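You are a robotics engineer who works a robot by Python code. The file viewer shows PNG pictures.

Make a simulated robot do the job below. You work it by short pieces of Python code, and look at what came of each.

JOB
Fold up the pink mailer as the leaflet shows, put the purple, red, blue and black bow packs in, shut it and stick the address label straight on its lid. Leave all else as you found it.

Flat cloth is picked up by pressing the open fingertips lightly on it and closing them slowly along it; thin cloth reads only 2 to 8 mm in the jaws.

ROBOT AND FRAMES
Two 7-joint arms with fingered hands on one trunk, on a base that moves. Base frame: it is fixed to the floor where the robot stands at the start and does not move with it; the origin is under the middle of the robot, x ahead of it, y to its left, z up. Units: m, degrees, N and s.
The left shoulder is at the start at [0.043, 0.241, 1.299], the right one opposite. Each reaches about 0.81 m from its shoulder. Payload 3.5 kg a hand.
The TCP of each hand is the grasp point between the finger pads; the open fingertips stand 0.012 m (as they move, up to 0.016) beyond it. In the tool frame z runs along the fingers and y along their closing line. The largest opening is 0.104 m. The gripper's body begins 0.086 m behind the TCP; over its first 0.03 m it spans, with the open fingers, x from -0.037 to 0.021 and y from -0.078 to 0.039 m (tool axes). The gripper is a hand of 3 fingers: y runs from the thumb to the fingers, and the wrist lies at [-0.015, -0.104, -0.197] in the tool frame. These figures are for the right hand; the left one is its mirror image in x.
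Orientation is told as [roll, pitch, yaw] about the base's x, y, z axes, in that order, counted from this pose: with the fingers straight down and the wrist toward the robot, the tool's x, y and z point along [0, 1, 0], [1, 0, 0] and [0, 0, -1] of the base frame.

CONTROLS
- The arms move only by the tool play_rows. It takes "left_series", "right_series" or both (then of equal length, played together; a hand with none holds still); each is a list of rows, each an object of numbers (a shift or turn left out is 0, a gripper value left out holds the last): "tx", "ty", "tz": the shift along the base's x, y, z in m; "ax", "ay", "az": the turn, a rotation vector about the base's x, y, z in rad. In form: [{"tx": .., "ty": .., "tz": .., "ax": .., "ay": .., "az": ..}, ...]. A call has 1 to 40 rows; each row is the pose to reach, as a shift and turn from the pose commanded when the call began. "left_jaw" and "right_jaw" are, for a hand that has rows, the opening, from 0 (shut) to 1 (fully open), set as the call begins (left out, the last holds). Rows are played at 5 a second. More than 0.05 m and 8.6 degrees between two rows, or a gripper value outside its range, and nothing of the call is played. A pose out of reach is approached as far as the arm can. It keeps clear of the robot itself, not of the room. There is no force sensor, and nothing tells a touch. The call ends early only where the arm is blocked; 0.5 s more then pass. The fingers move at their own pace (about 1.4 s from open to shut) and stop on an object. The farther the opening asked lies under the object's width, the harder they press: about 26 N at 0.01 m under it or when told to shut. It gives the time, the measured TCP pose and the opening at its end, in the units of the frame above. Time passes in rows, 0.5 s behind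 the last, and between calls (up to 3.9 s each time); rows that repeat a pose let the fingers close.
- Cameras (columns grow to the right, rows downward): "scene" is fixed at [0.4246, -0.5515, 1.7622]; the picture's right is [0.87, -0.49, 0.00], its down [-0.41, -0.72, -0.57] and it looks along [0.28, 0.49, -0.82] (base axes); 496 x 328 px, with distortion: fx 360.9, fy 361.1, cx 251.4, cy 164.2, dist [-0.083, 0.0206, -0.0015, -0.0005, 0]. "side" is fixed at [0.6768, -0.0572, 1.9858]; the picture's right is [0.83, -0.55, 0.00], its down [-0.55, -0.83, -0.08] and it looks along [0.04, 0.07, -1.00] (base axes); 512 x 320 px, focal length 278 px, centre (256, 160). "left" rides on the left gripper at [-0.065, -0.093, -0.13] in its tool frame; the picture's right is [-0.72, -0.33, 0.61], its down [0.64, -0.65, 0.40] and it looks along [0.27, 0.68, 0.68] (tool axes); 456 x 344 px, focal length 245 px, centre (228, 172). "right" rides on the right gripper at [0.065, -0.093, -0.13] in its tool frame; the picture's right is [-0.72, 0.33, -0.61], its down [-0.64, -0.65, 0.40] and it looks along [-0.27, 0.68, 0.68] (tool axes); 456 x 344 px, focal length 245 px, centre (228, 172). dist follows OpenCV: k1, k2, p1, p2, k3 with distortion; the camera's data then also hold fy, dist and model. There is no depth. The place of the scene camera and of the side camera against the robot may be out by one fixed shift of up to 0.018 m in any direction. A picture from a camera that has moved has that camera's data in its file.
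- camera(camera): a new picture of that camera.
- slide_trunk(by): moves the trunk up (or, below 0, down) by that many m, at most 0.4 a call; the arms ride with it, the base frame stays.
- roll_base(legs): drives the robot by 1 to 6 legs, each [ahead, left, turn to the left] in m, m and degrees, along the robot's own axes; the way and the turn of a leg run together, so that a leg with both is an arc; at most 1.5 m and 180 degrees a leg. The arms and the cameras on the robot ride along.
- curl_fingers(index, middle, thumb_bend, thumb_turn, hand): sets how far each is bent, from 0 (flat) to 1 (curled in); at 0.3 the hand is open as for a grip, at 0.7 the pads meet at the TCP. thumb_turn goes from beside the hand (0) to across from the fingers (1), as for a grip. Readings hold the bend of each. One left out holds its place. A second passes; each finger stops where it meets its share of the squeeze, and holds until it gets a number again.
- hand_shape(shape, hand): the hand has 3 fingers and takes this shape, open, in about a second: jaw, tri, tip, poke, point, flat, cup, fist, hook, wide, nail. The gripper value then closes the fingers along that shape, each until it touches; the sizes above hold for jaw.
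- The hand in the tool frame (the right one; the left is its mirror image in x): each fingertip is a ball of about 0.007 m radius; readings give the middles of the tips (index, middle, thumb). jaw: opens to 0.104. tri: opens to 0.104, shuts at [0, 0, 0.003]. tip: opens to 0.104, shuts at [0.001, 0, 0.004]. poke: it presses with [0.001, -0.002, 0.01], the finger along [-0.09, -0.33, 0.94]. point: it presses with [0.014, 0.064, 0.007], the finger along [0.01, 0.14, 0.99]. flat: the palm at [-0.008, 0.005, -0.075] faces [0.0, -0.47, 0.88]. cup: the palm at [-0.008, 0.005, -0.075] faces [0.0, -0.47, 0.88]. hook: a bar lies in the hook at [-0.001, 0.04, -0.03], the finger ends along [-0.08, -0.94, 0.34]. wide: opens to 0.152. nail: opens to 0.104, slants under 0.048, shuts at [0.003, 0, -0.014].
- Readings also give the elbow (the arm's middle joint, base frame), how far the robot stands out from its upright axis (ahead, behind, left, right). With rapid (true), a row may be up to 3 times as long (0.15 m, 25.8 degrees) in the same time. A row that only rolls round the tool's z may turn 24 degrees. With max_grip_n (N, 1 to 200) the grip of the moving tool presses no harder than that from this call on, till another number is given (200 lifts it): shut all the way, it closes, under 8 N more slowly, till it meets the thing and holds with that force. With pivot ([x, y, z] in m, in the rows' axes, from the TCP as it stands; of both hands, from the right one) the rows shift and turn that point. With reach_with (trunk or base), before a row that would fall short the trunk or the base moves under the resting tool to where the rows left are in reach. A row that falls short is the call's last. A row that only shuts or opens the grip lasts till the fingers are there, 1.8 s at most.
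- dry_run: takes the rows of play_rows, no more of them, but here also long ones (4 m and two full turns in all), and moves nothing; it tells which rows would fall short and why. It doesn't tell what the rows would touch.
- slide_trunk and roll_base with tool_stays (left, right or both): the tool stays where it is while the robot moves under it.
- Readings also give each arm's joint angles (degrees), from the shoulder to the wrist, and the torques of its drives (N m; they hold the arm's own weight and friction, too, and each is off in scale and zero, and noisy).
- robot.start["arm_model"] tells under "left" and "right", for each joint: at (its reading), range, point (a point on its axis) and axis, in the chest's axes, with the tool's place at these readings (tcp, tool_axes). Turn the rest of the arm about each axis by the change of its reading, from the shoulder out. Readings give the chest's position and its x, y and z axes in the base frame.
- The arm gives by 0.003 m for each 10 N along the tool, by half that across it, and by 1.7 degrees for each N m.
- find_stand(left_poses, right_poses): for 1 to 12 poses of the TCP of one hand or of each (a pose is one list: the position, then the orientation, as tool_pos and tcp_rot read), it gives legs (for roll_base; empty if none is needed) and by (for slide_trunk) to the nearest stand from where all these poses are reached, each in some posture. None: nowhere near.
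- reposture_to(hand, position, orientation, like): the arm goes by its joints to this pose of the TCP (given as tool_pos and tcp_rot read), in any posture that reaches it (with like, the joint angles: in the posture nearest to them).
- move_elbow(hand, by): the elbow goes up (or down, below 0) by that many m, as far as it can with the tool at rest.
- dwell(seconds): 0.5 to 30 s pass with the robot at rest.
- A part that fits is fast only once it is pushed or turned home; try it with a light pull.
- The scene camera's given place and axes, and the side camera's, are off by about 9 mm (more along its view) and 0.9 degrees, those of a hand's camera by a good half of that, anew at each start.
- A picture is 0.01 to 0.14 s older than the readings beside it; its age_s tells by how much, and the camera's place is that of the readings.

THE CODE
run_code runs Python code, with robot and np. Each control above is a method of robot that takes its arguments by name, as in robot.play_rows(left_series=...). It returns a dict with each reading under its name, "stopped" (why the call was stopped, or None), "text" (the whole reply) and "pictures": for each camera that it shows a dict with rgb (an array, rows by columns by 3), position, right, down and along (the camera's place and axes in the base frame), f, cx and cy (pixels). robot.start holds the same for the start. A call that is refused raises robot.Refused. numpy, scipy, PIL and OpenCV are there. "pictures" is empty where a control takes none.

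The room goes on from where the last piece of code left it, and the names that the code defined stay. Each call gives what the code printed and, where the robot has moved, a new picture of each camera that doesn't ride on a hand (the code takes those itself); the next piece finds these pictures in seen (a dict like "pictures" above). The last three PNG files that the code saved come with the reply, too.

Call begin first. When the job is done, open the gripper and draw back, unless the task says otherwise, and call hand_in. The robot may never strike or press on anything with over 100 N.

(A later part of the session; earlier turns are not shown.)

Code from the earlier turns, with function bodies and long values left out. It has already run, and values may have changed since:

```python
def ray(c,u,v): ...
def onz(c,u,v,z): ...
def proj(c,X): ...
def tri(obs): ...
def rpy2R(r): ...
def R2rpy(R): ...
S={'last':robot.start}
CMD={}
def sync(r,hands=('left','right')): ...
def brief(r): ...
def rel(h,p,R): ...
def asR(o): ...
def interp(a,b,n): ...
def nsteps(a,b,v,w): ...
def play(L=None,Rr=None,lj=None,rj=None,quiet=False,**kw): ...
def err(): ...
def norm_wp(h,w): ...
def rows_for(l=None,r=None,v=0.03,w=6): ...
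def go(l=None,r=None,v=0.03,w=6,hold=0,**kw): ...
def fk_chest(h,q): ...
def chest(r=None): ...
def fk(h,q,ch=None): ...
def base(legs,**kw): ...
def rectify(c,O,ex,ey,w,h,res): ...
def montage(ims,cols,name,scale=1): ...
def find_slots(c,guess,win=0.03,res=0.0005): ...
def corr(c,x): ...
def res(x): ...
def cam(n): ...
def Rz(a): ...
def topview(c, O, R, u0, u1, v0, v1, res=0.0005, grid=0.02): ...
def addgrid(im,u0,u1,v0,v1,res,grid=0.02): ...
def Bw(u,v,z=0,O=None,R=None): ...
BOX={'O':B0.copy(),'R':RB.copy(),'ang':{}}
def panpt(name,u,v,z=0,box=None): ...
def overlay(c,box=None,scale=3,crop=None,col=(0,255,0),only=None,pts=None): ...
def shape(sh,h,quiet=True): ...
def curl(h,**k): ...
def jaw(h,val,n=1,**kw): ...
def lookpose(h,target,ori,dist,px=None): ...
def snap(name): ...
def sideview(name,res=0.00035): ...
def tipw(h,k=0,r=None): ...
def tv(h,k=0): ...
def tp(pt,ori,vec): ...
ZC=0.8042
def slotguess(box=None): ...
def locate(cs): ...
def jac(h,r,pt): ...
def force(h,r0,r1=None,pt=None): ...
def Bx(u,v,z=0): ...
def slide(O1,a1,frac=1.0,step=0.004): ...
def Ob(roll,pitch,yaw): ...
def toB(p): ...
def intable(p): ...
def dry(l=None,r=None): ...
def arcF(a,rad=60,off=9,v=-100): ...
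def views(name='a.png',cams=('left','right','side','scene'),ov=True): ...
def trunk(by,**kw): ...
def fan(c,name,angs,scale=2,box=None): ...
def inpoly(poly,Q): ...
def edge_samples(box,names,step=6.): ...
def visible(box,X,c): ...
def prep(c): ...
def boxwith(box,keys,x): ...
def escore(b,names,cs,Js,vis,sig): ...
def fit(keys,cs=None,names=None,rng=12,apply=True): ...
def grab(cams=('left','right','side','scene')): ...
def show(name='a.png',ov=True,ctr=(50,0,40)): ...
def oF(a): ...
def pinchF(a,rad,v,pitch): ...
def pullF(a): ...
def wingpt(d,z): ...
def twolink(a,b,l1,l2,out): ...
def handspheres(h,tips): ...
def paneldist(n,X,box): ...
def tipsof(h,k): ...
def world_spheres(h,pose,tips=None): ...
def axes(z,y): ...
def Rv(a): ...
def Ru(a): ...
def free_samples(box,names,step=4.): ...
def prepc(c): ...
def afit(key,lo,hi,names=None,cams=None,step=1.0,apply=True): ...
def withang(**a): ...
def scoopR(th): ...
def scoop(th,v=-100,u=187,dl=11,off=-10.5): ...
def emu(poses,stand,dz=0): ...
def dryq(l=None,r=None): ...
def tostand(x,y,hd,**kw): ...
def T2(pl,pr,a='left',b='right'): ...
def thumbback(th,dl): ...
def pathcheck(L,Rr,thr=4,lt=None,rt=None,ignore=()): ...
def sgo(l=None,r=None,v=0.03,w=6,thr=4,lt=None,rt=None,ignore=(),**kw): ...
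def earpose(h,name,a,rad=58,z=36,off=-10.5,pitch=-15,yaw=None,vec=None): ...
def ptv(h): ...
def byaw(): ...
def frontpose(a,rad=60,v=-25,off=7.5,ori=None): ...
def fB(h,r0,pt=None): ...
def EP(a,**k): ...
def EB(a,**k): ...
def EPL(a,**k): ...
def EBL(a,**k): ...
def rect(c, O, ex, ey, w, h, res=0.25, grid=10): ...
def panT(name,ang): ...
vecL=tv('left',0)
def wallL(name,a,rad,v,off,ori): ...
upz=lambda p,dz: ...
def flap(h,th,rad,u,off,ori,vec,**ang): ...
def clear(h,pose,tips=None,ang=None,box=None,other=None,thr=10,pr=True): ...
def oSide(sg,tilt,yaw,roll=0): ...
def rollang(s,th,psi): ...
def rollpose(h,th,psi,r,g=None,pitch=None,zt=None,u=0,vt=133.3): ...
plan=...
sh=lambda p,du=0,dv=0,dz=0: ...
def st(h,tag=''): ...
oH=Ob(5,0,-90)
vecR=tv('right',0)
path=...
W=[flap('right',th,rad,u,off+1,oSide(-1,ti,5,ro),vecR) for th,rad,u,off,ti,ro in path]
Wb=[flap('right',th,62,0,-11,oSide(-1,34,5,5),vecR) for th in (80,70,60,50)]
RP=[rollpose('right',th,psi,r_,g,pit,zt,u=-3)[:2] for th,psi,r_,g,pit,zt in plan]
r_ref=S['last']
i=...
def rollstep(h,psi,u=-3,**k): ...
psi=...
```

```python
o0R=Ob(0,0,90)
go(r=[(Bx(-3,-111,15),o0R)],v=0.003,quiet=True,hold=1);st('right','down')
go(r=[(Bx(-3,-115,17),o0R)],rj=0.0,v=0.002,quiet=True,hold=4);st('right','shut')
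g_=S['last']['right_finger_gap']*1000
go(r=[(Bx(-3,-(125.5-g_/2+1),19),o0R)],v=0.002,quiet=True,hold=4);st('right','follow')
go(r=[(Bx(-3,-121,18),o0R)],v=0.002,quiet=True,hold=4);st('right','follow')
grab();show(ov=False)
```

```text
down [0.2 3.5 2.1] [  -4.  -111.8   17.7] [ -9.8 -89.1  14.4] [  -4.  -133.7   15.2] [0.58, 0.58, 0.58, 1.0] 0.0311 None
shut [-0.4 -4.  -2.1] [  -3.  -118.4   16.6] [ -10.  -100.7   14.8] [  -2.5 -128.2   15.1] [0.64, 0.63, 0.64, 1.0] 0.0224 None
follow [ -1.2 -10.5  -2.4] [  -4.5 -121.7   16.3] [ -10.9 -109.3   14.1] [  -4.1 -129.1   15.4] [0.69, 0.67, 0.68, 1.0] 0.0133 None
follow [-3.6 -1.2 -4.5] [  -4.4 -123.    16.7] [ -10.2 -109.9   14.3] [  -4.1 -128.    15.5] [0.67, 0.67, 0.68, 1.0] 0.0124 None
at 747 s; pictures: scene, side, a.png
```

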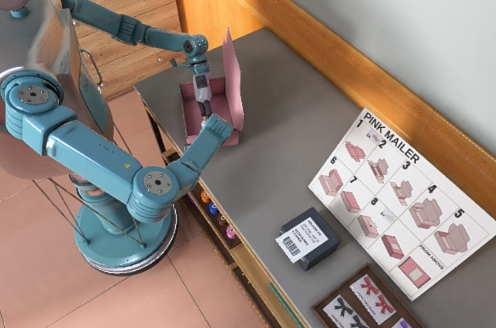

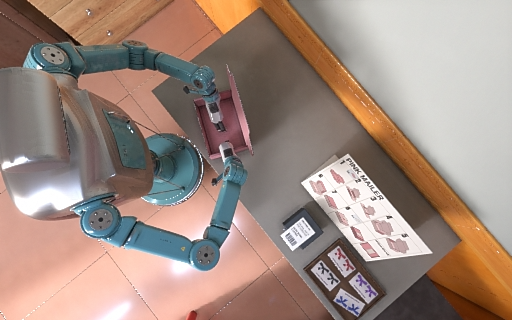

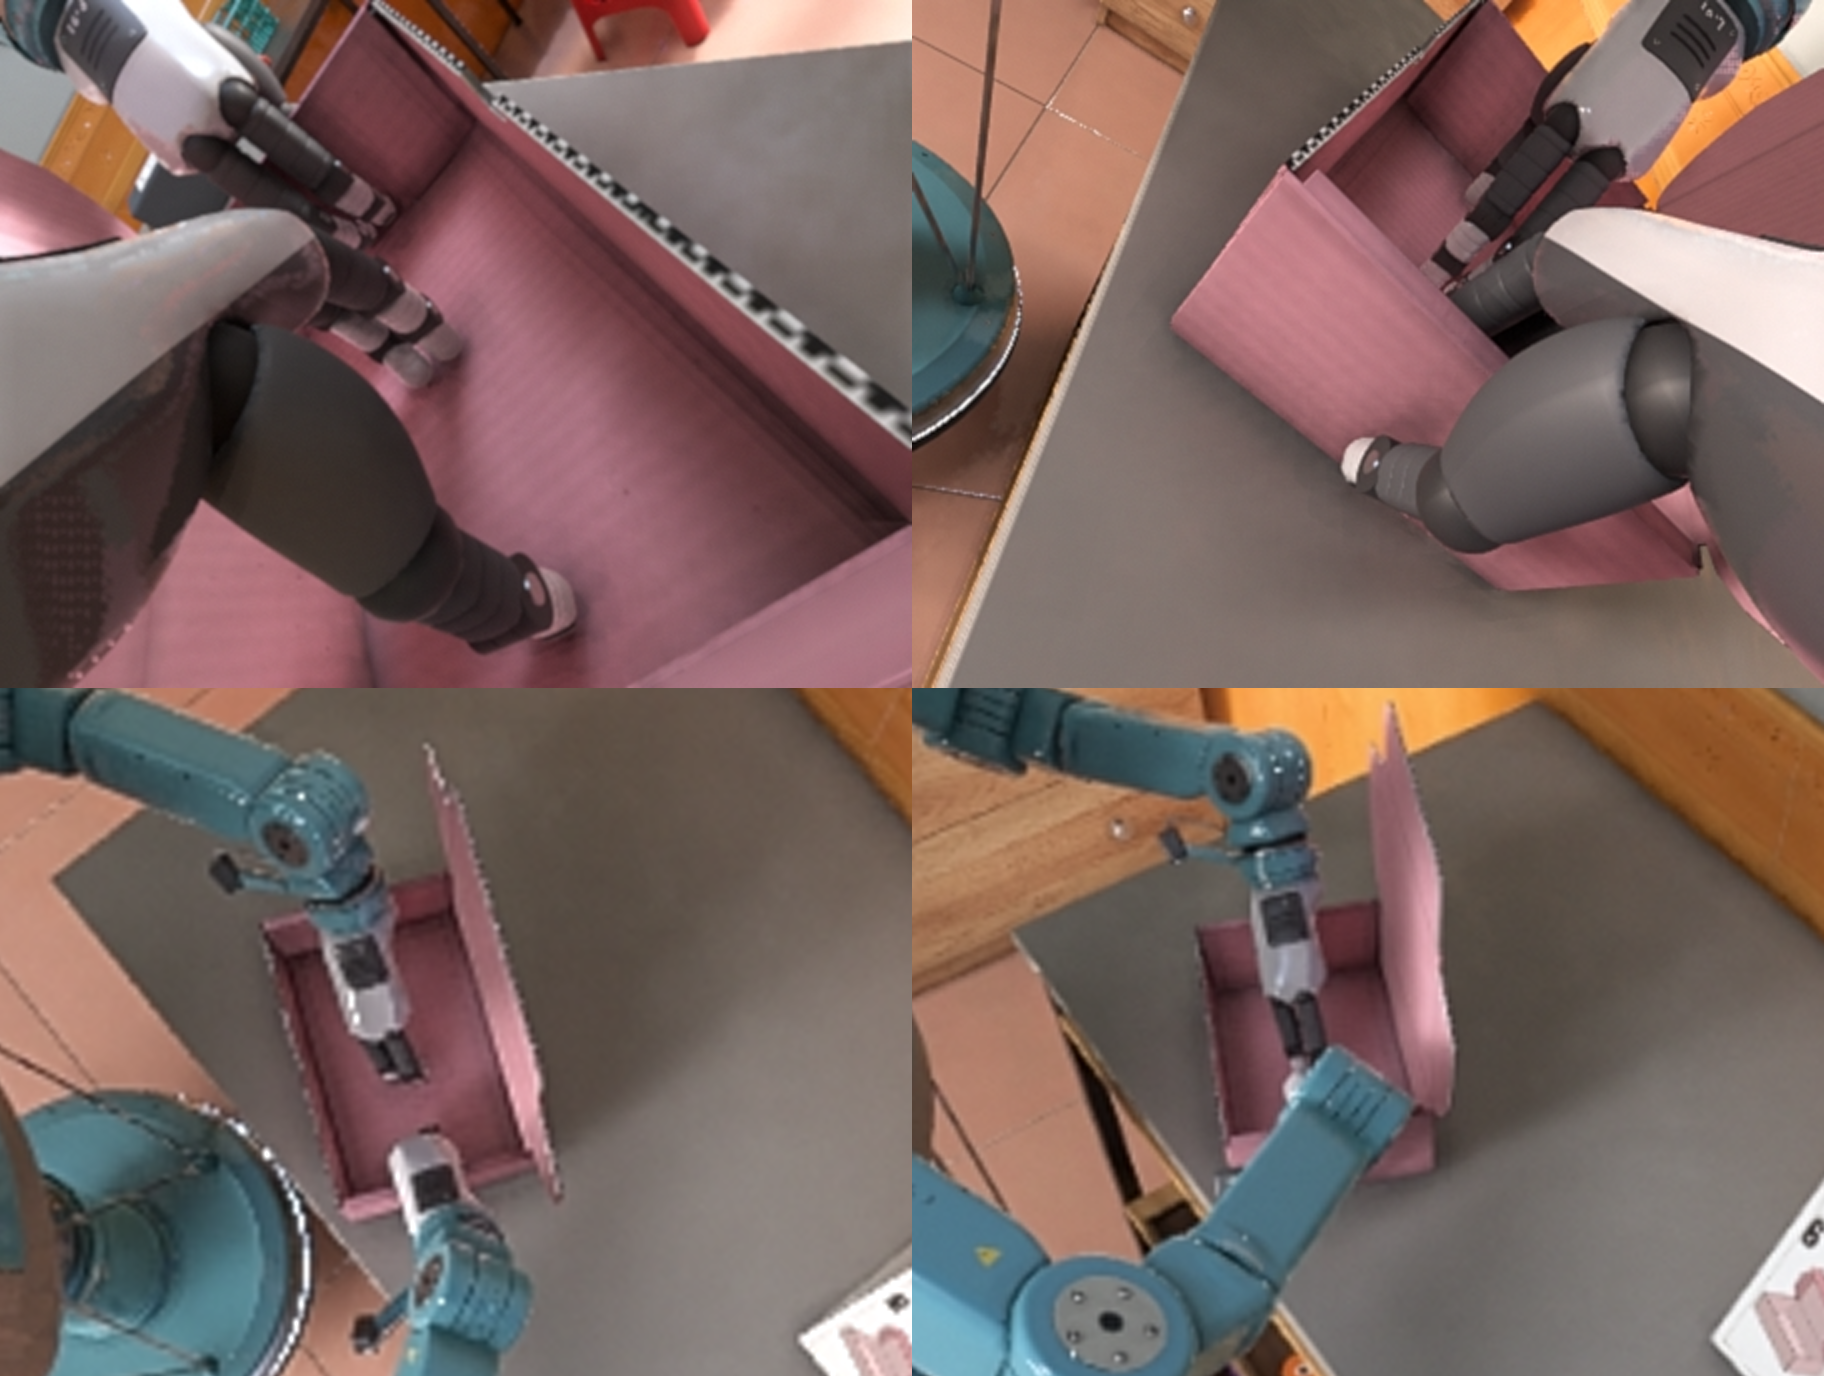

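```python
print(S['last']['right_fingertips'])
go(r=[(Bx(-4,-121.5,10),o0R)],v=0.002,quiet=True,hold=3);st('right','press');print(S['last']['right_fingertips'])
go(r=[(Bx(-4,-121.5,15),o0R)],v=0.003,quiet=True,hold=1);st('right','neutral')
go(r=[CMD['right']],rj=0.2,quiet=True,hold=4);st('right','open')
go(r=[CMD['right']],rj=0.0,quiet=True,hold=6);st('right','shut');print(S['last']['right_fingertips'])
grab();c1_=S['c']['left']
go(r=[CMD['right']],rj=0.4,quiet=True,hold=5);st('right','open')
BOX['ang'].update(rollang('R',90,180))
grab();c2_=S['c']['left']
ims=[np.clip(rect(c,(90,-50,0),(0,-1,0),(-1,0,0),100,190,res=0.2).astype(float)*1.6,0,255).astype(np.uint8) for c in (c1_,c2_)]
montage(ims,2,'b.png');show(ov=False)
```

```text
[[0.0057, 0.0131, 0.0024], [-0.0125, 0.0133, 0.0024], [-0.0003, -0.005, 0.0012]]
press [-2.6 -4.  10.9] [  -4.9 -122.3   15.3] [ -10.2 -110.4   13.5] [  -4.6 -128.6   14.1] [0.68, 0.68, 0.69, 1.0] 0.0125 None
[[0.0053, 0.0119, 0.0018], [-0.011, 0.0134, 0.002], [-0.0002, -0.0063, 0.0012]]
neutral [ 0.7 -0.4  1.3] [  -5.2 -122.6   15.8] [ -10.3 -108.5   12.5] [  -5.  -128.9   14.6] [0.67, 0.67, 0.68, 1.0] 0.0127 None
open [-0.5  0.3 -0.1] [  -5.8 -122.1   15.5] [ -12.2 -105.    11.7] [  -6.2 -140.2   11.9] [0.62, 0.62, 0.63, 1.0] 0.0192 None
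shut [ 4.2  3.9 -3.4] [  -2.5 -121.9   14.1] [ -13.4 -110.4    9.8] [  -4.9 -128.    11.9] [0.66, 0.66, 0.71, 1.0] 0.0054 None
[[0.011, 0.0115, 0.0042], [-0.0098, 0.0127, 0.0033], [0.0025, -0.0061, 0.0022]]
open [-0.4  0.2 -0.2] [  -5.9 -123.2   16. ] [-11.8 -95.1  11.9] [  -6.  -151.4   12.2] [0.54, 0.54, 0.54, 1.0] 0.0419 None
at 756 s; pictures: scene, side, b.png, a.png
```

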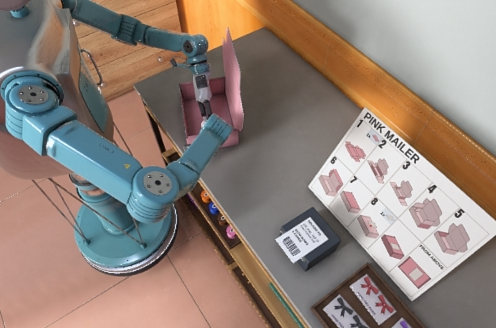

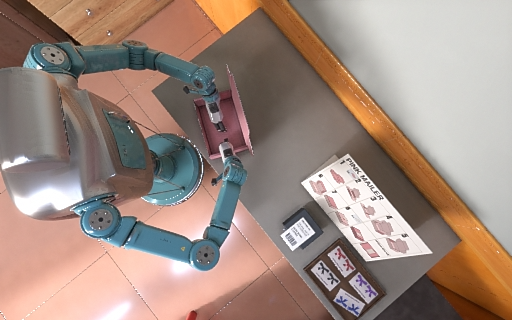

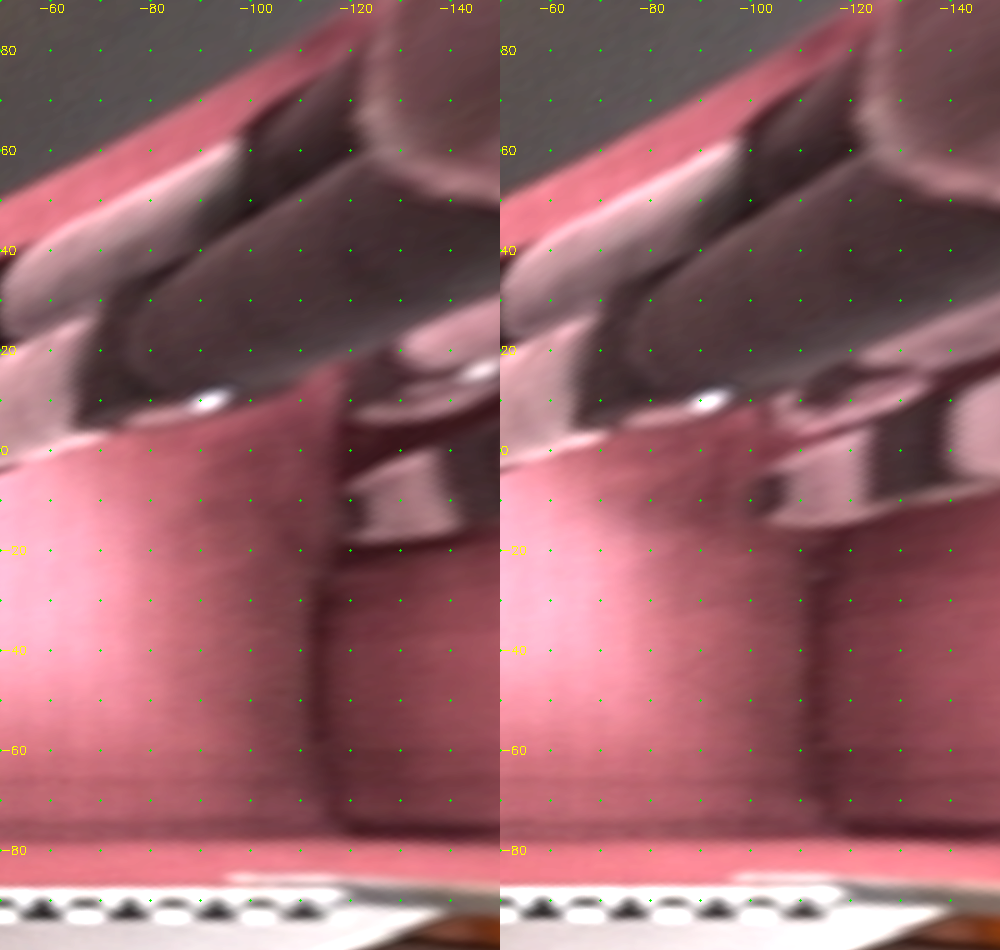

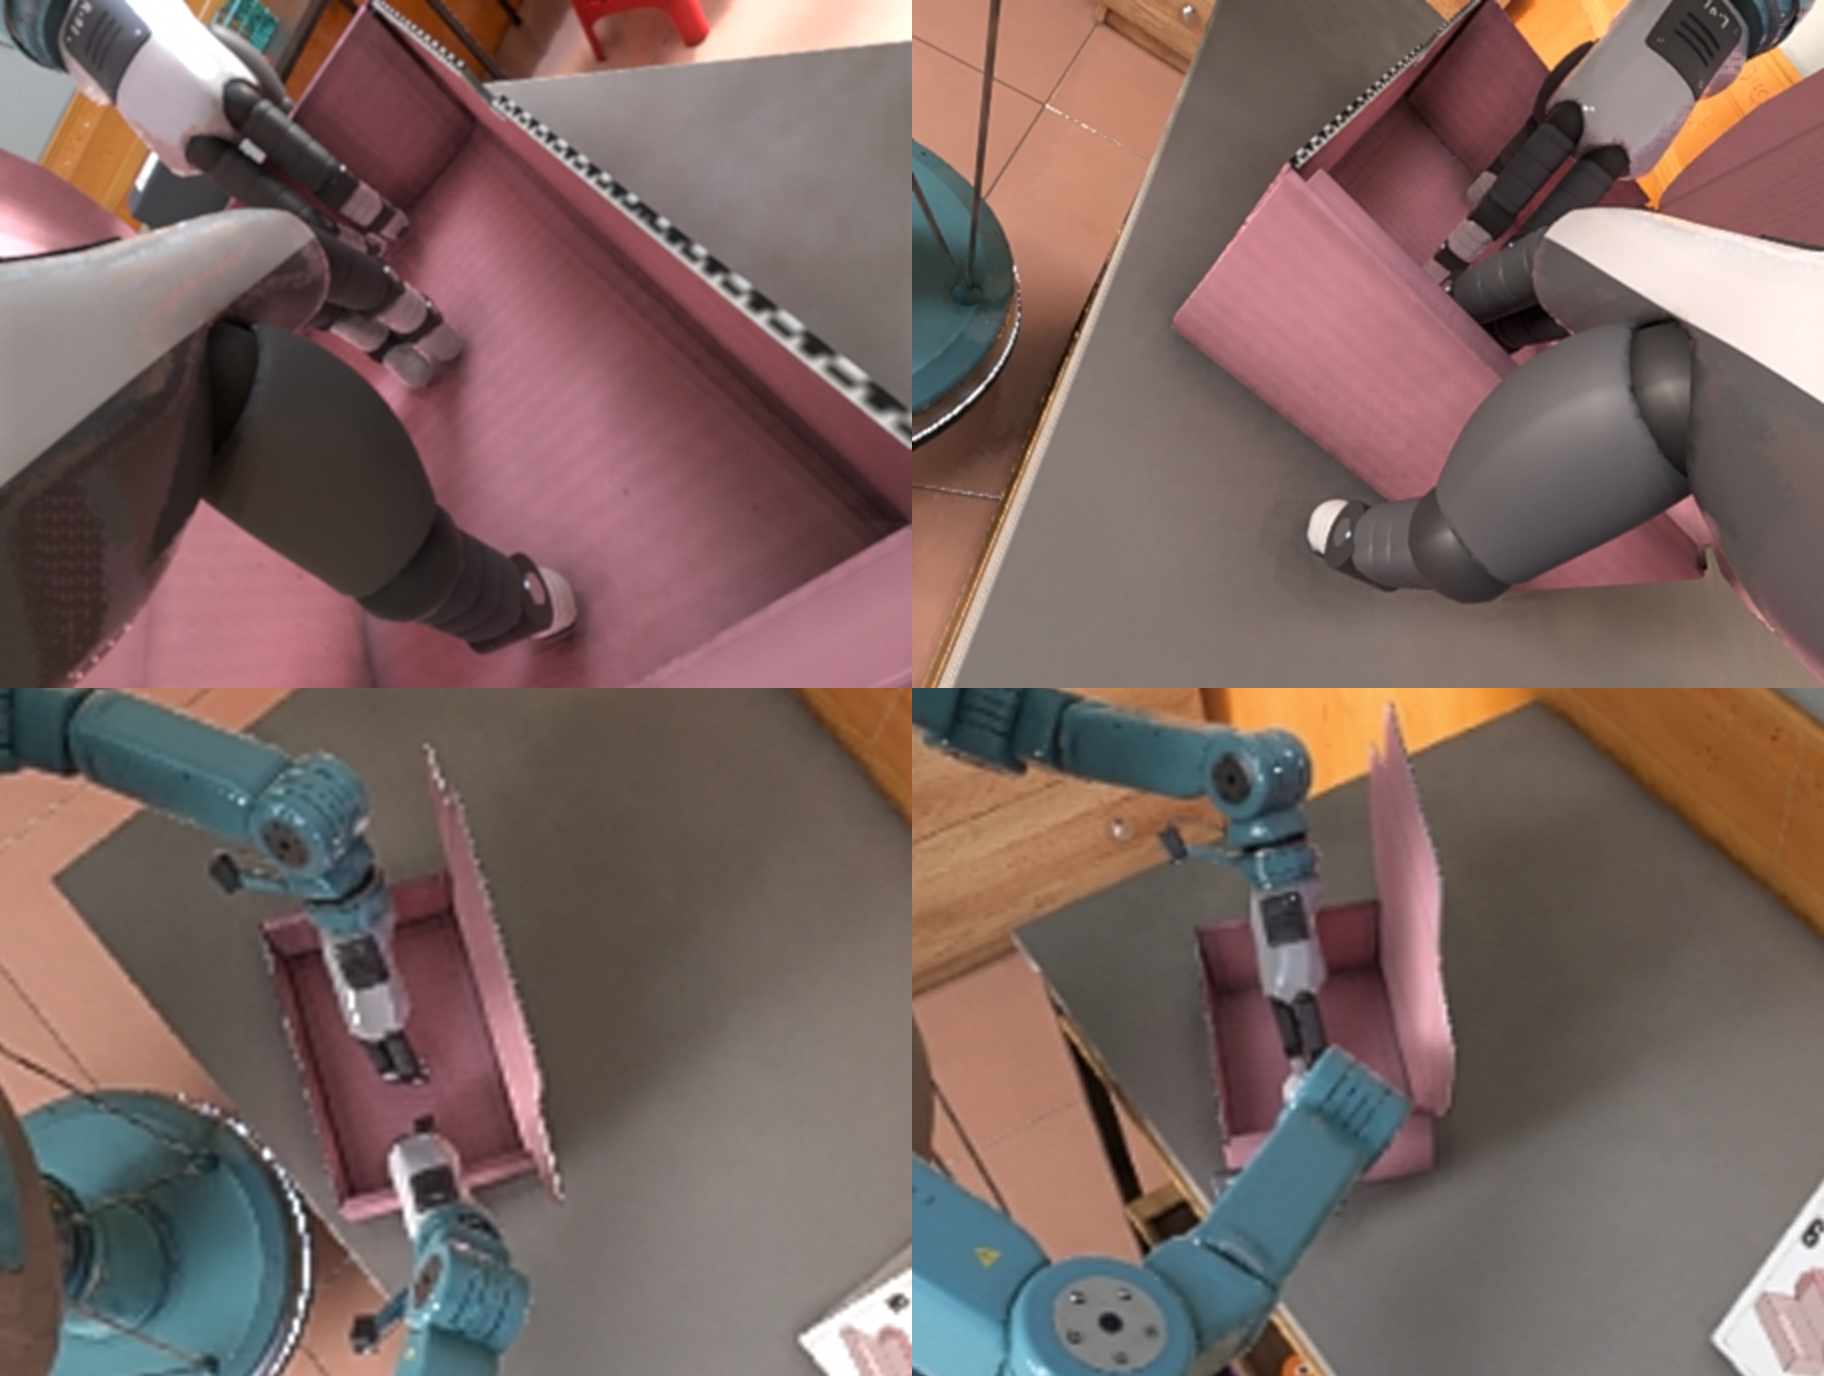

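```python
go(l=[(Bx(0,40,20),oH)],r=[(Bx(-4,-122,38),o0R)],v=0.006,quiet=True)
sgo(l=[(Bx(-5,40,110),oH),(Bx(-40,230,150),Ob(0,0,-70))],v=0.025,thr=1)
grab();c=S['c']['left'];c2=S['c']['right']
BT=dict(BOX);BT['O']=np.array([0.715,0.16,ZC]);BT['R']=Rz(np.radians(7))
pT=(BT['O']+BT['R']@np.array([-4,-122,39])/1000,BT['R']@rpy2R([0,0,90]))
print(dryq(r=[pT]))
clear('right',pT,box=BT,thr=40);clear('left',CMD['left'],box=BT,thr=40)
show(ov=False)
```

```text
OK
   r idxT/feR:13.6 midT/beR:14.5 midT/inR:14.5 idxT/inR:14.8 idx2/feR:16.1 thbT/sideR:16.6 midT/feR:17.0
   l
at 761 s; pictures: scene, side, a.png
```

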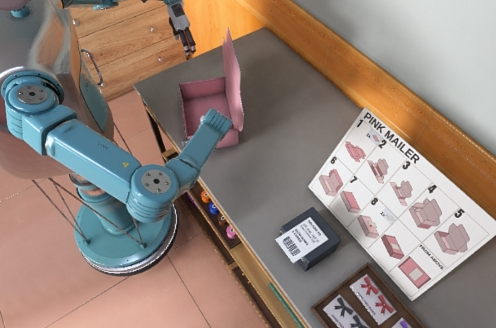

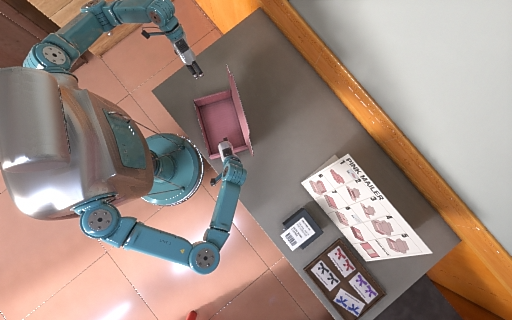

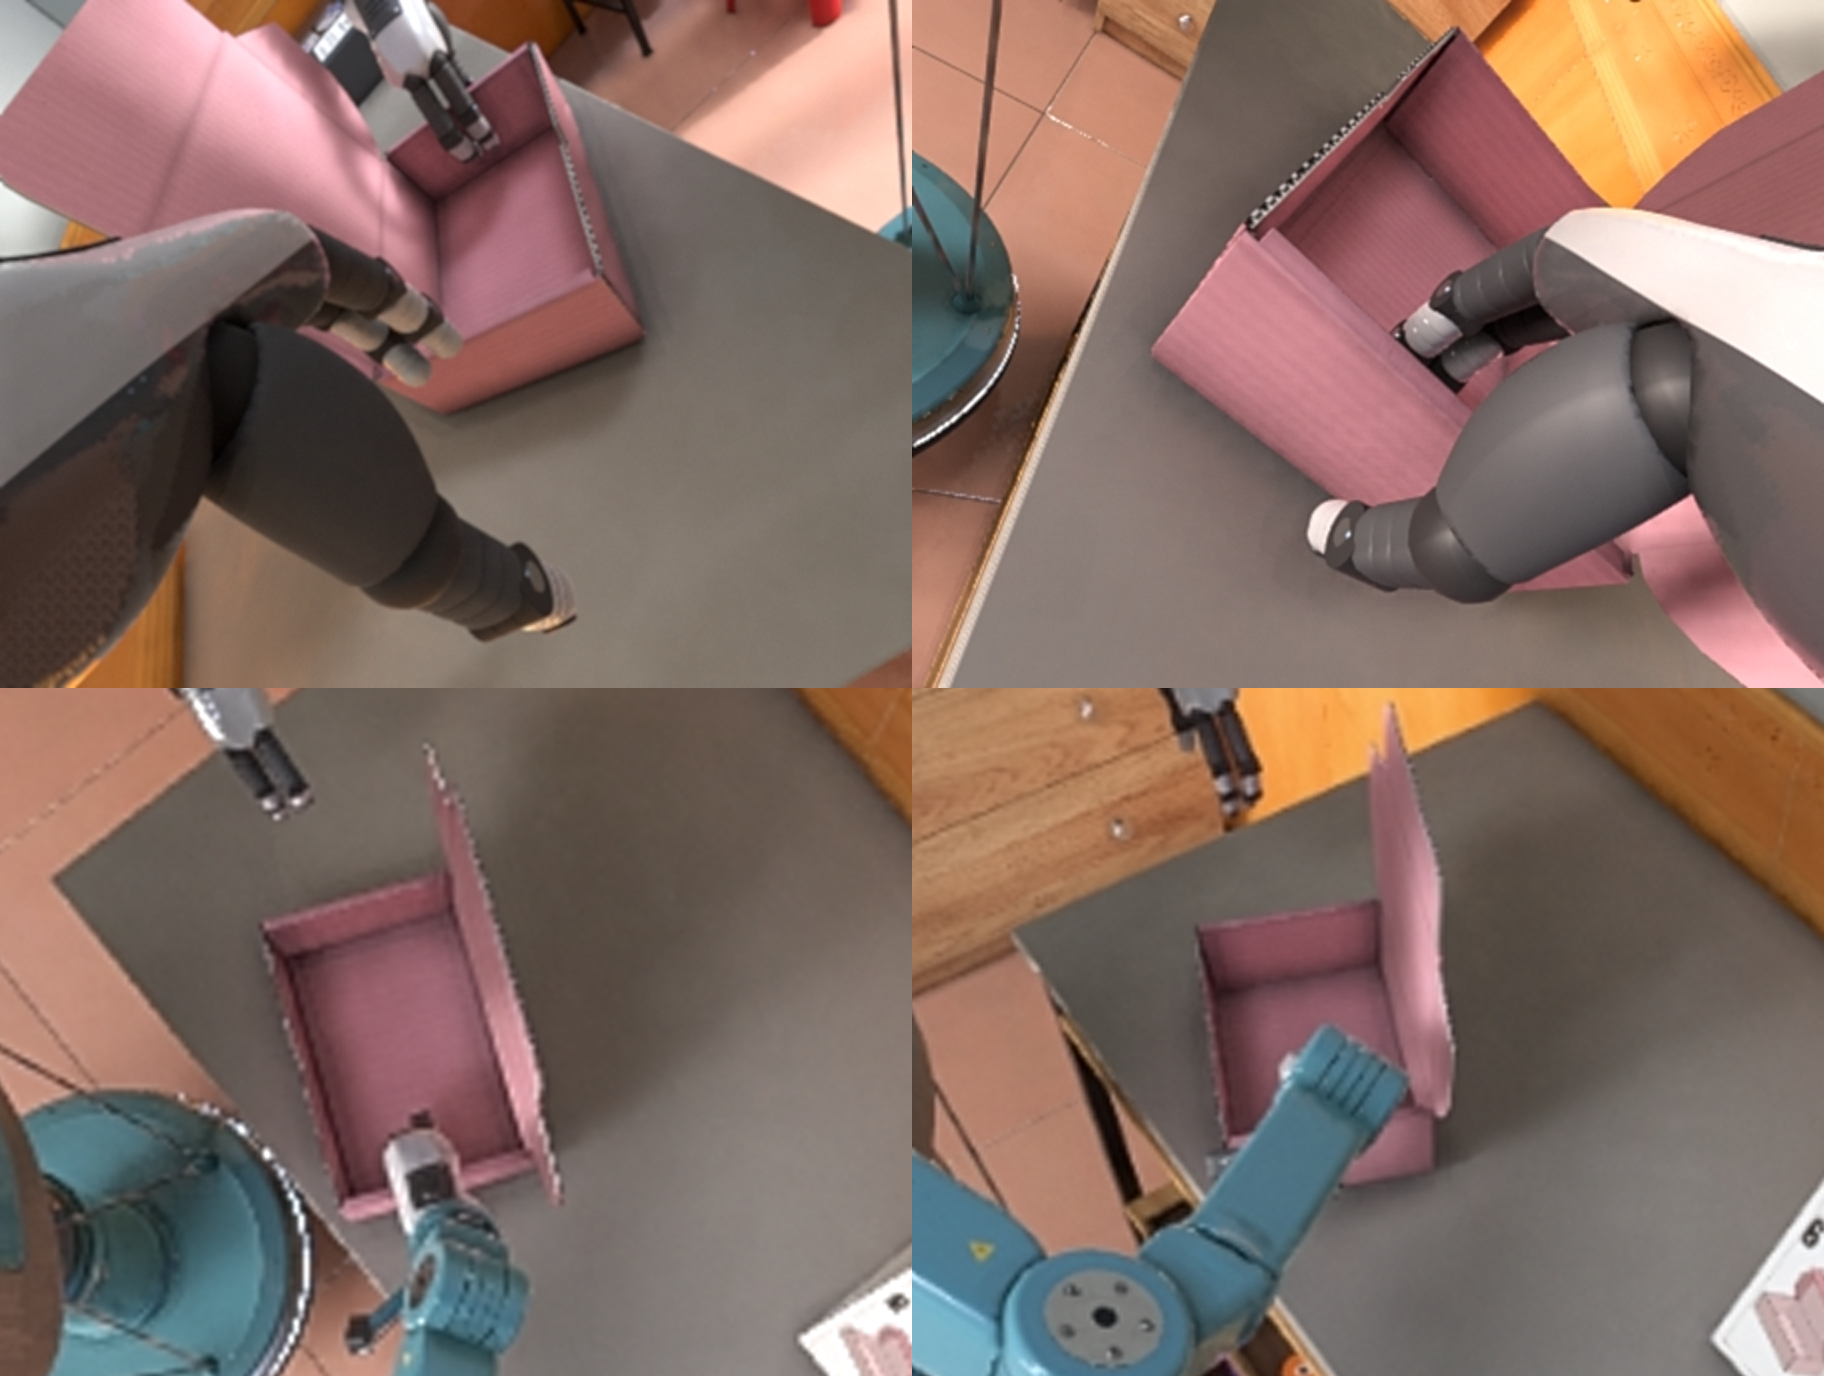

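```python
go(r=[(Bx(-4,-122,38),o0R)],rj=0.0,v=0.003,quiet=True,hold=5);r_ref=S['last'];st('right','pinch')
B0_=dict(BOX);wp=[]
for t in np.linspace(0,1,6)[1:]:
    O_=B0_['O']*(1-t)+BT['O']*t;R_=Rz(np.radians(-17+(8+17)*t))
    wp.append((O_+R_@np.array([-4,-122,39])/1000,R_@rpy2R([0,0,90])))
go(r=wp,v=0.006,w=2,quiet=True,hold=2)
go(r=[CMD['right']],rj=0.45,quiet=True,hold=4)
BOX['O']=BT['O'].copy();BOX['R']=BT['R'].copy()
go(r=[sh(CMD['right'],0,0,70)],v=0.015,quiet=True)
go(r=[(Bx(-40,-200,160),Ob(0,0,70))],v=0.025,quiet=True)
grab();fit(['yaw','u','v'],names=['base','sideR','sideL','front','lid','tuck','wingR','wingL'],rng=12);show()
```

```text
pinch [0. 0. 0.] [  -5.9 -122.8   38.8] [ -10.5 -111.6   35.7] [  -6.1 -129.7   36.6] [0.69, 0.67, 0.69, 1.0] 0.0078 None
fit [0.7243 0.1596 0.8042] 4.0 {'front': 87.0, 'back': 86.5, 'feR': 93.0, 'beR': 92.0, 'feL': 90.0, 'beL': 90.0, 'sideL': 90.0, 'stripL': 90.0, 'inL': 90.0, 'sideR': 90.0, 'stripR': 90.0, 'inR': 90.0}
at 774 s; pictures: scene, side, a.png
```

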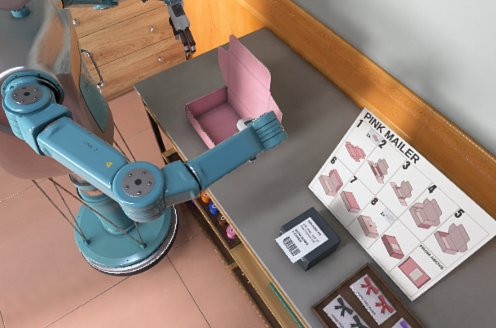

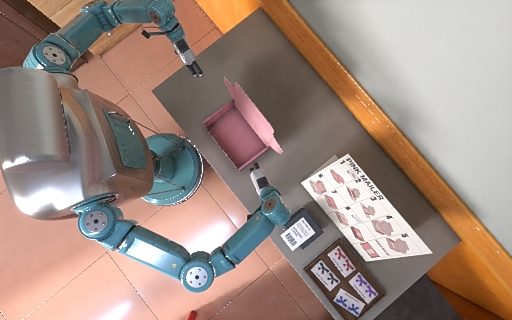

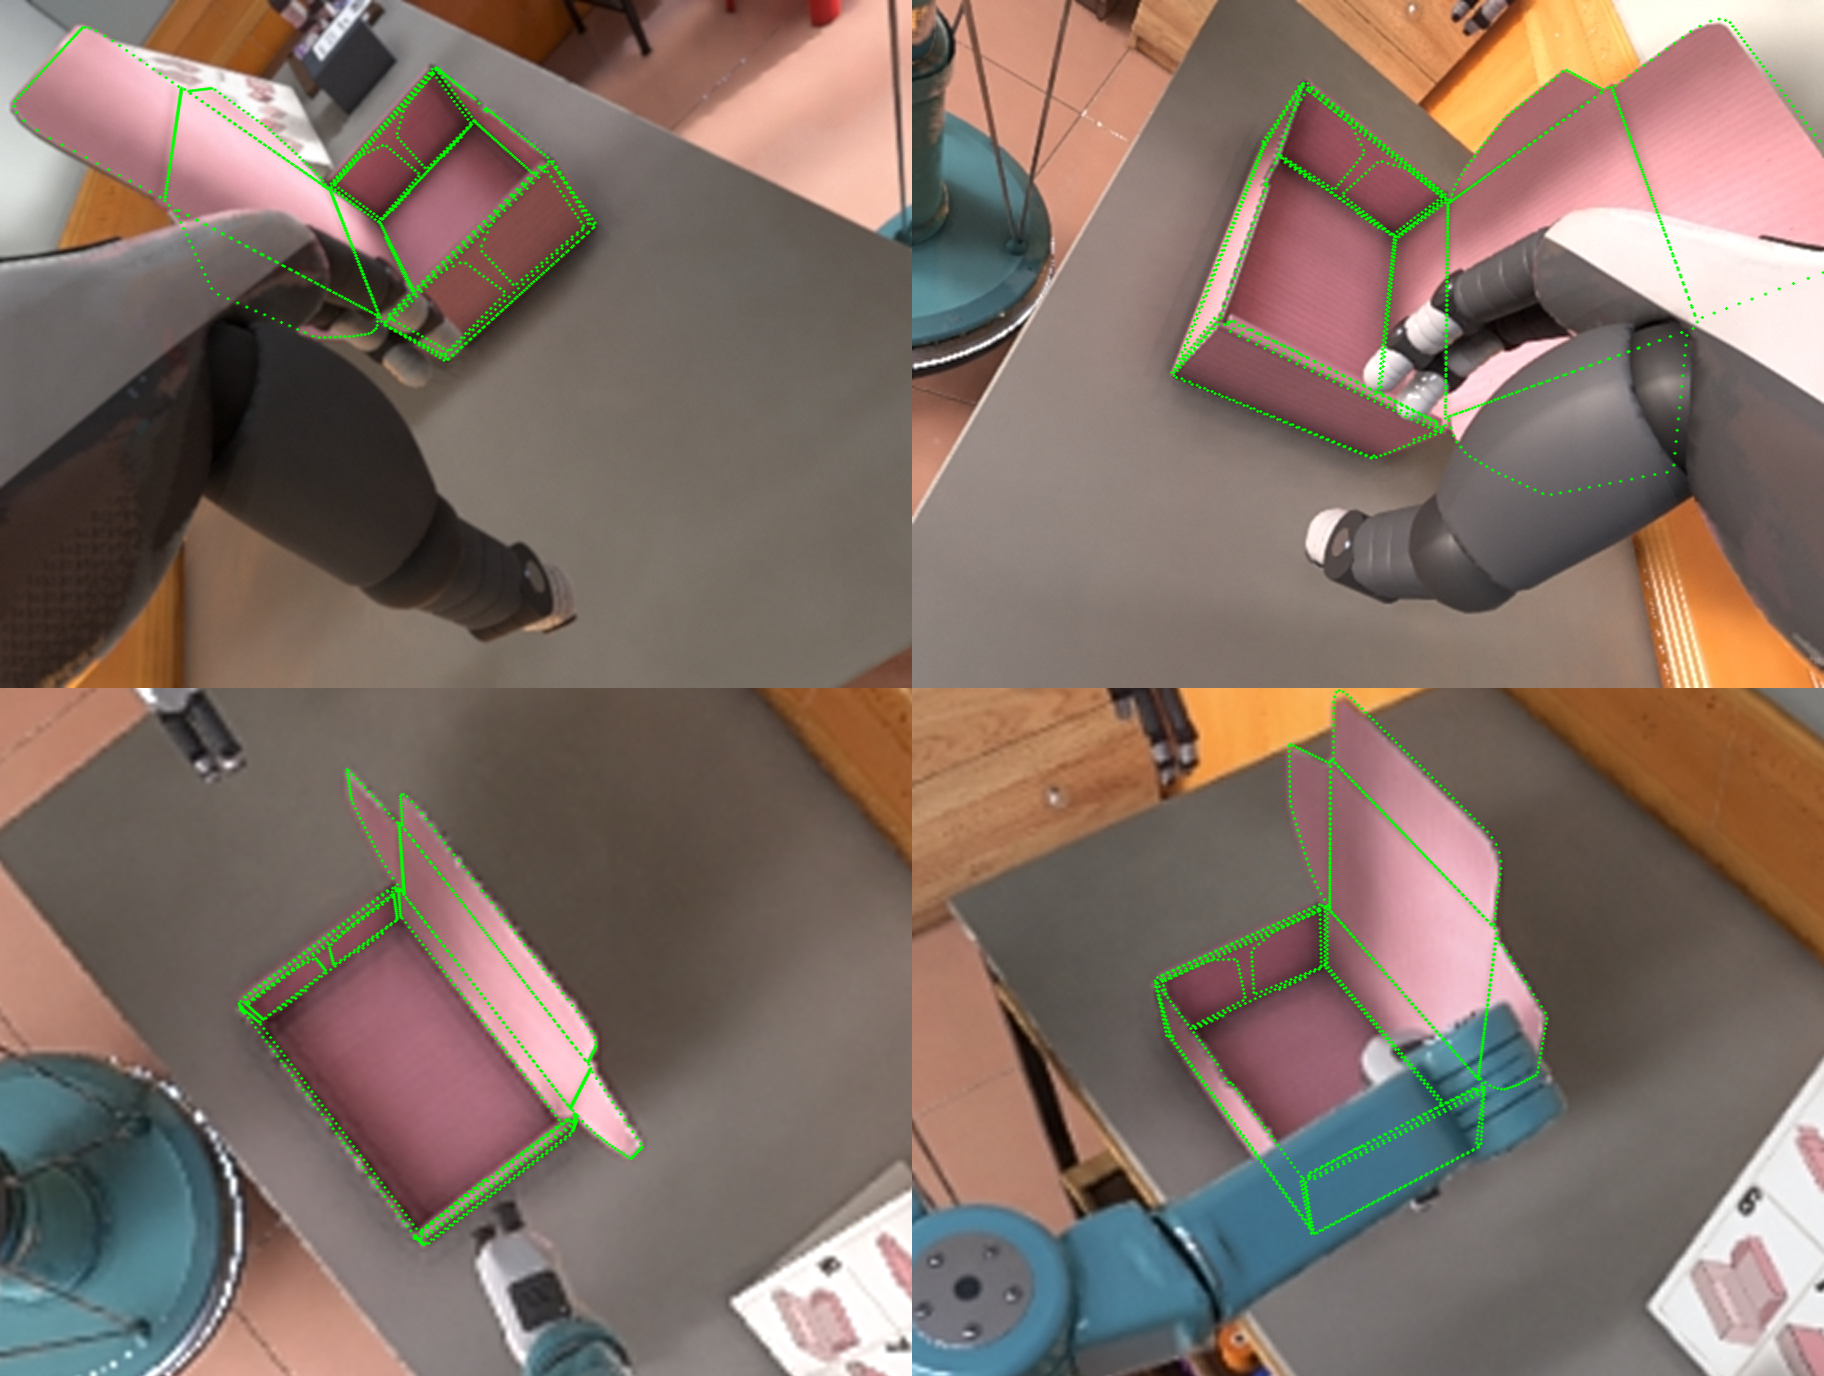

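```python
def standrel(u,v,hd): p=Bx(u,v);return (p[0],p[1],byaw()+hd)
shape('point','right')
sgo(l=[(Bx(-30,150,140),Ob(5,0,-85))],v=0.03)
tostand(*standrel(-465,-50,8),tool_stays='both')
vecR=tv('right',0);print(vecR)
def WP(h,a,lid=0,s=66,d=54,off=-10.3,pitch=-5,yaw=86):
    n='wingL' if h=='left' else 'wingR';sg=1 if h=='left' else -1
    return tp(panpt(n,152+s,sg*(112+d),off,withang(**{n:a,'lid':lid})),Ob(0,pitch,-sg*yaw),vecL if h=='left' else vecR)
hold_=(Bx(18,30,10),oH)
oH=Ob(5,0,-90);hold_=(Bx(18,30,10),oH)
wplan=[(0,0,54),(15,4,54),(30,8,54),(45,7,54),(60,4,53),(75,2,52),(90,0,50),(105,-3,49),(120,-6,48),(133,-9,48)]
for a,ld,d in wplan:
    print(a,end='');clear('right',WP('right',a,ld,d=d),ang={'wingR':a,'lid':ld},other=(hold_,None),thr=25)
clear('left',hold_,thr=40)
w0=WP('right',0,off=-21);w1=WP('right',0,off=-21,d=88);w2=WP('right',0,off=25,d=88)
for w_ in (w2,w1,w0): clear('right',w_,thr=40)
print(dryq(r=[w2,w1,w0]+[WP('right',a,ld,d=d) for a,ld,d in wplan]),dryq(l=[hold_]))
```

```text
right point [0.26, 0.98, 1.0, 0.66] [[0.0138, 0.0674, -0.0018], [-0.0093, -0.0074, -0.0542], [0.0172, 0.0328, -0.0268]] 0.0 None
t=783.1 stopped=None
 left: [0.6857 0.3052 0.9435] [5.0, -0.1, -81.0] gap 0.0831 q [50.3, 35.3, -37.2, 104.5, 80.5, -86.6, -46.2]
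 right: [ 0.6986 -0.0448  0.9652] [-0.1, 0.0, 77.2] gap 0.0957 q [83.2, 72.5, -84.2, 126.3, -88.8, 50.3, 164.8]
[0.2656, 0.0793, 11.9] [0.3109, 0.0886, 1.2104]
[0.0143 0.0632 0.0002]
0   r idx2/wingR:-0.7 idx1/wingR:-0.2 idxT/wingR:0.5 thbT/wingR:14.3 palm/wingR:20.7
15   r idxT/wingR:0.5 idx2/wingR:1.7 idx1/wingR:5.0 thbT/wingR:17.0 palm/wingR:24.7
30   r idxT/wingR:0.5 idx2/wingR:3.4 idx1/wingR:10.0 thbT/wingR:20.7
45   r idxT/wingR:0.5 idx2/wingR:4.2 idx1/wingR:12.5 thbT/wingR:24.0
60   r idxT/wingR:0.5 idx2/wingR:4.6 idx1/wingR:13.8
75   r idxT/wingR:0.5 idx2/wingR:4.9 idx1/wingR:14.9
90   r idxT/wingR:0.5 idx2/wingR:5.1 idx1/wingR:15.5
105   r idxT/wingR:0.5 idx2/wingR:5.1 idx1/wingR:15.7
120   r idxT/wingR:0.5 idx2/wingR:5.1 idx1/wingR:15.6
133   r idxT/wingR:0.5 idx2/wingR:5.0 idx1/wingR:15.3 mid1/wingR:19.3 mid2/wingR:20.3 mid1/lid:20.4 mid2/lid:21.4
   l idxT/base:-1.8 thbT/base:-1.6 midT/base:0.1 idxT/TABLE:1.2 thbT/TABLE:1.4 midT/TABLE:3.1 idx2/base:7.9
   r idxT/wingR:26.8 idx2/wingR:30.2 idx1/wingR:38.8
   r idxT/wingR:22.3 idx2/wingR:25.7 idx1/wingR:34.4
   r idx1/wingR:9.4 idx2/wingR:10.0 idxT/wingR:11.2 thbT/wingR:16.6 palm/wingR:23.8 thb1/wingR:34.8 mid1/wingR:38.4
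OK OK
at 783 s; pictures: scene, side
```

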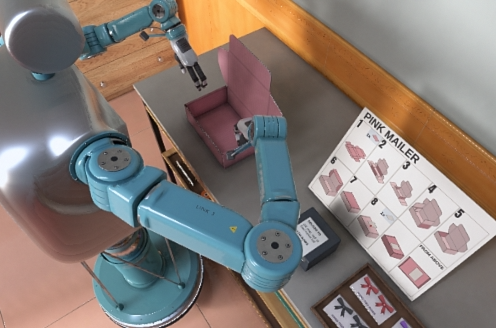

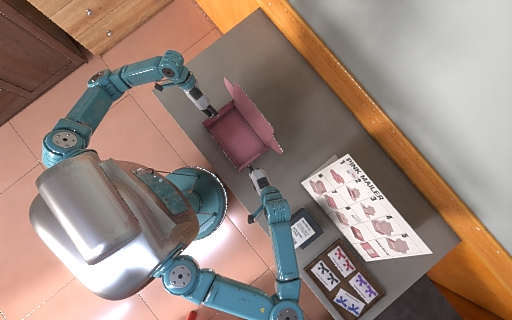

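```python
print([j['range'] for j in robot.start['arm_model']['right']['joints']] if 'joints' in robot.start['arm_model']['right'] else robot.start['arm_model']['right'])
a={'right_series':[rel('right',*x) for x in [w2,w1,w0]+[WP('right',a,ld,d=d) for a,ld,d in wplan]]}
print(robot.dry_run(**a)['text'][:1500])
```

```text
{'at': [13.42, 27.93, -2.14, 140.25, 24.74, -107.52, 23.54], 'range': [[-66.0, 170.0], [-23.0, 147.0], [-147.0, 147.0], [2.0, 144.0], [-164.0, 164.0], [-115.0, 115.0], [-172.0, 172.0]], 'point': [[0.02, -0.1735, 0.0], [0.02, -0.2405, 0.0], [0.0386, -0.2829, -0.0778], [0.1099, -0.3808, -0.253], [0.1768, -0.3548, -0.193], [0.2651, -0.2826, -0.0419], [0.3009, -0.2826, -0.0836]], 'axis': [[0.0, -1.0, 0.0], [-0.9727, 0.0, -0.232], [0.205, -0.4684, -0.8594], [-0.0723, -0.8829, 0.464], [0.4665, 0.3812, 0.7981], [0.3032, -0.9166, 0.2606], [0.652, 0.0001, -0.7583]], 'slides': [False, False, False, False, False, False, False], 'tcp': [0.382, -0.2675, -0.232], 'tool_axes': [[-0.0004, 1.0, -0.0002], [0.9979, 0.0005, 0.0644], [0.0644, -0.0002, -0.9979]]}
every row is in reach
right fingertips at the last pose, as now bent (base frame): [[0.787, 0.076, 0.949], [0.811, 0.001, 1.0], [0.783, 0.042, 0.973]]
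at 783 s; pictures: scene, side
```

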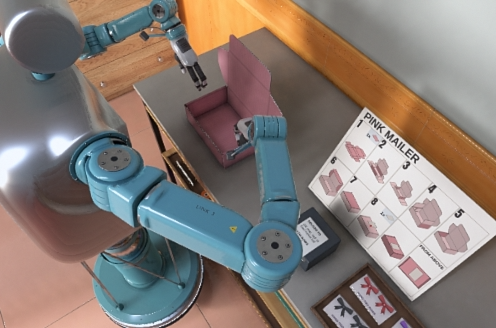

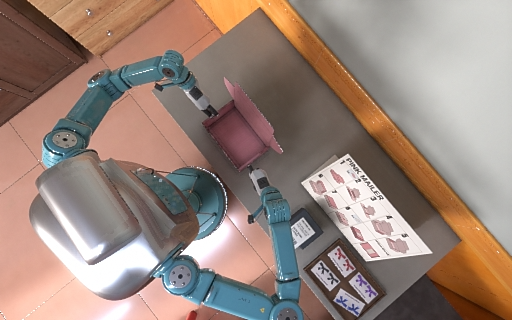

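```python
grab();fit(['yaw','u','v'],names=['base','sideR','sideL','front','lid','tuck','wingR','wingL'],rng=4)
hold_=(Bx(18,30,10),oH)
sgo(l=[(Bx(10,30,120),oH),(Bx(18,30,18),oH)],v=0.02,thr=2)
r0=S['last'];go(l=[(Bx(18,30,-4),oH)],v=0.004,quiet=True);print(force('left',r0,pt=np.array(r0['left_tool_pos'])))
w0=WP('right',0,off=-21);w1=WP('right',0,off=-21,d=88);w2=WP('right',0,off=25,d=88)
sgo(r=[w2,w1,w0],v=0.015,thr=5)
r_ref=S['last'];brief(r_ref)
for a,ld,d in wplan[:5]:
    go(r=[WP('right',a,ld,d=d)],v=0.006,quiet=True);st('right',a)
BOX['ang'].update(wingR=60,lid=4)
grab();afit('lid',-10,25,names=['tuck','wingL']);afit('wingR',20,80);fit(['yaw','u','v'],names=['base','sideR','sideL','front'],rng=6,apply=False);show(ctr=(50,0,100))
```

```text
fit [0.7238 0.1636 0.8042] 4.5 {'front': 87.0, 'back': 86.5, 'feR': 93.0, 'beR': 92.0, 'feL': 90.0, 'beL': 90.0, 'sideL': 90.0, 'stripL': 90.0, 'inL': 90.0, 'sideR': 90.0, 'stripR': 90.0, 'inR': 90.0}
[-4.2  4.1 24.2]
t=792.5 stopped=None
 left: [0.7411 0.193  0.8139] [5.3, -0.5, -86.2] gap 0.0842 q [49.7, 14.0, -50.1, 75.6, 68.9, -72.0, -61.1]
 right: [ 0.8575 -0.0584  0.9349] [0.0, -5.2, 90.4] gap 0.0957 q [79.7, 49.3, -77.9, 71.0, -61.5, 65.3, 111.9]
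0 [ 0.5 -0.1  0.7] [ 106.7 -232.2  131. ] [  97.  -168.4  136.5] [  90.7 -202.2  160.4] [0.29, 1.0, 0.99, 0.87] 0.0957 None
15 [1.4 0.4 0. ] [  86.6 -231.   131. ] [  78.3 -168.1  137.3] [  70.5 -200.9  160.3] [0.29, 1.0, 0.99, 0.87] 0.0957 None
30 [ 2.4 -1.5  0.8] [  69.2 -228.9  129. ] [  60.1 -167.9  135.1] [  53.1 -198.9  158.4] [0.3, 1.0, 0.99, 0.87] 0.0957 None
45 [ 2.  -3.5  1.5] [  57.2 -223.3  127.8] [  48.2 -162.2  133.7] [  41.1 -193.2  157.1] [0.3, 1.0, 0.99, 0.87] 0.0957 None
60 [ 0.2 -4.4  1.2] [  51.1 -212.8  130. ] [  40.3 -148.   135.7] [  35.  -182.7  159.3] [0.27, 1.0, 0.99, 0.87] 0.0 None
lid 11.0 {'left': (-10.0, 0.0), 'right': (11.0, 45.8), 'side': (11.0, 14.1), 'scene': (11.0, 27.0)}
wingR 58.0 {'left': (75.0, 25.8), 'right': (57.0, 39.0), 'side': (57.0, 1.3), 'scene': (31.0, 2.5)}
fit [0.7242 0.1584 0.8042] 4.3 {'front': 87.0, 'back': 86.5, 'feR': 93.0, 'beR': 92.0, 'feL': 90.0, 'beL': 90.0, 'sideL': 90.0, 'stripL': 90.0, 'inL': 90.0, 'sideR': 90.0, 'stripR': 90.0, 'inR': 90.0, 'wingR': 58.0, 'lid': 11.0}
at 798 s; pictures: scene, side, a.png
```

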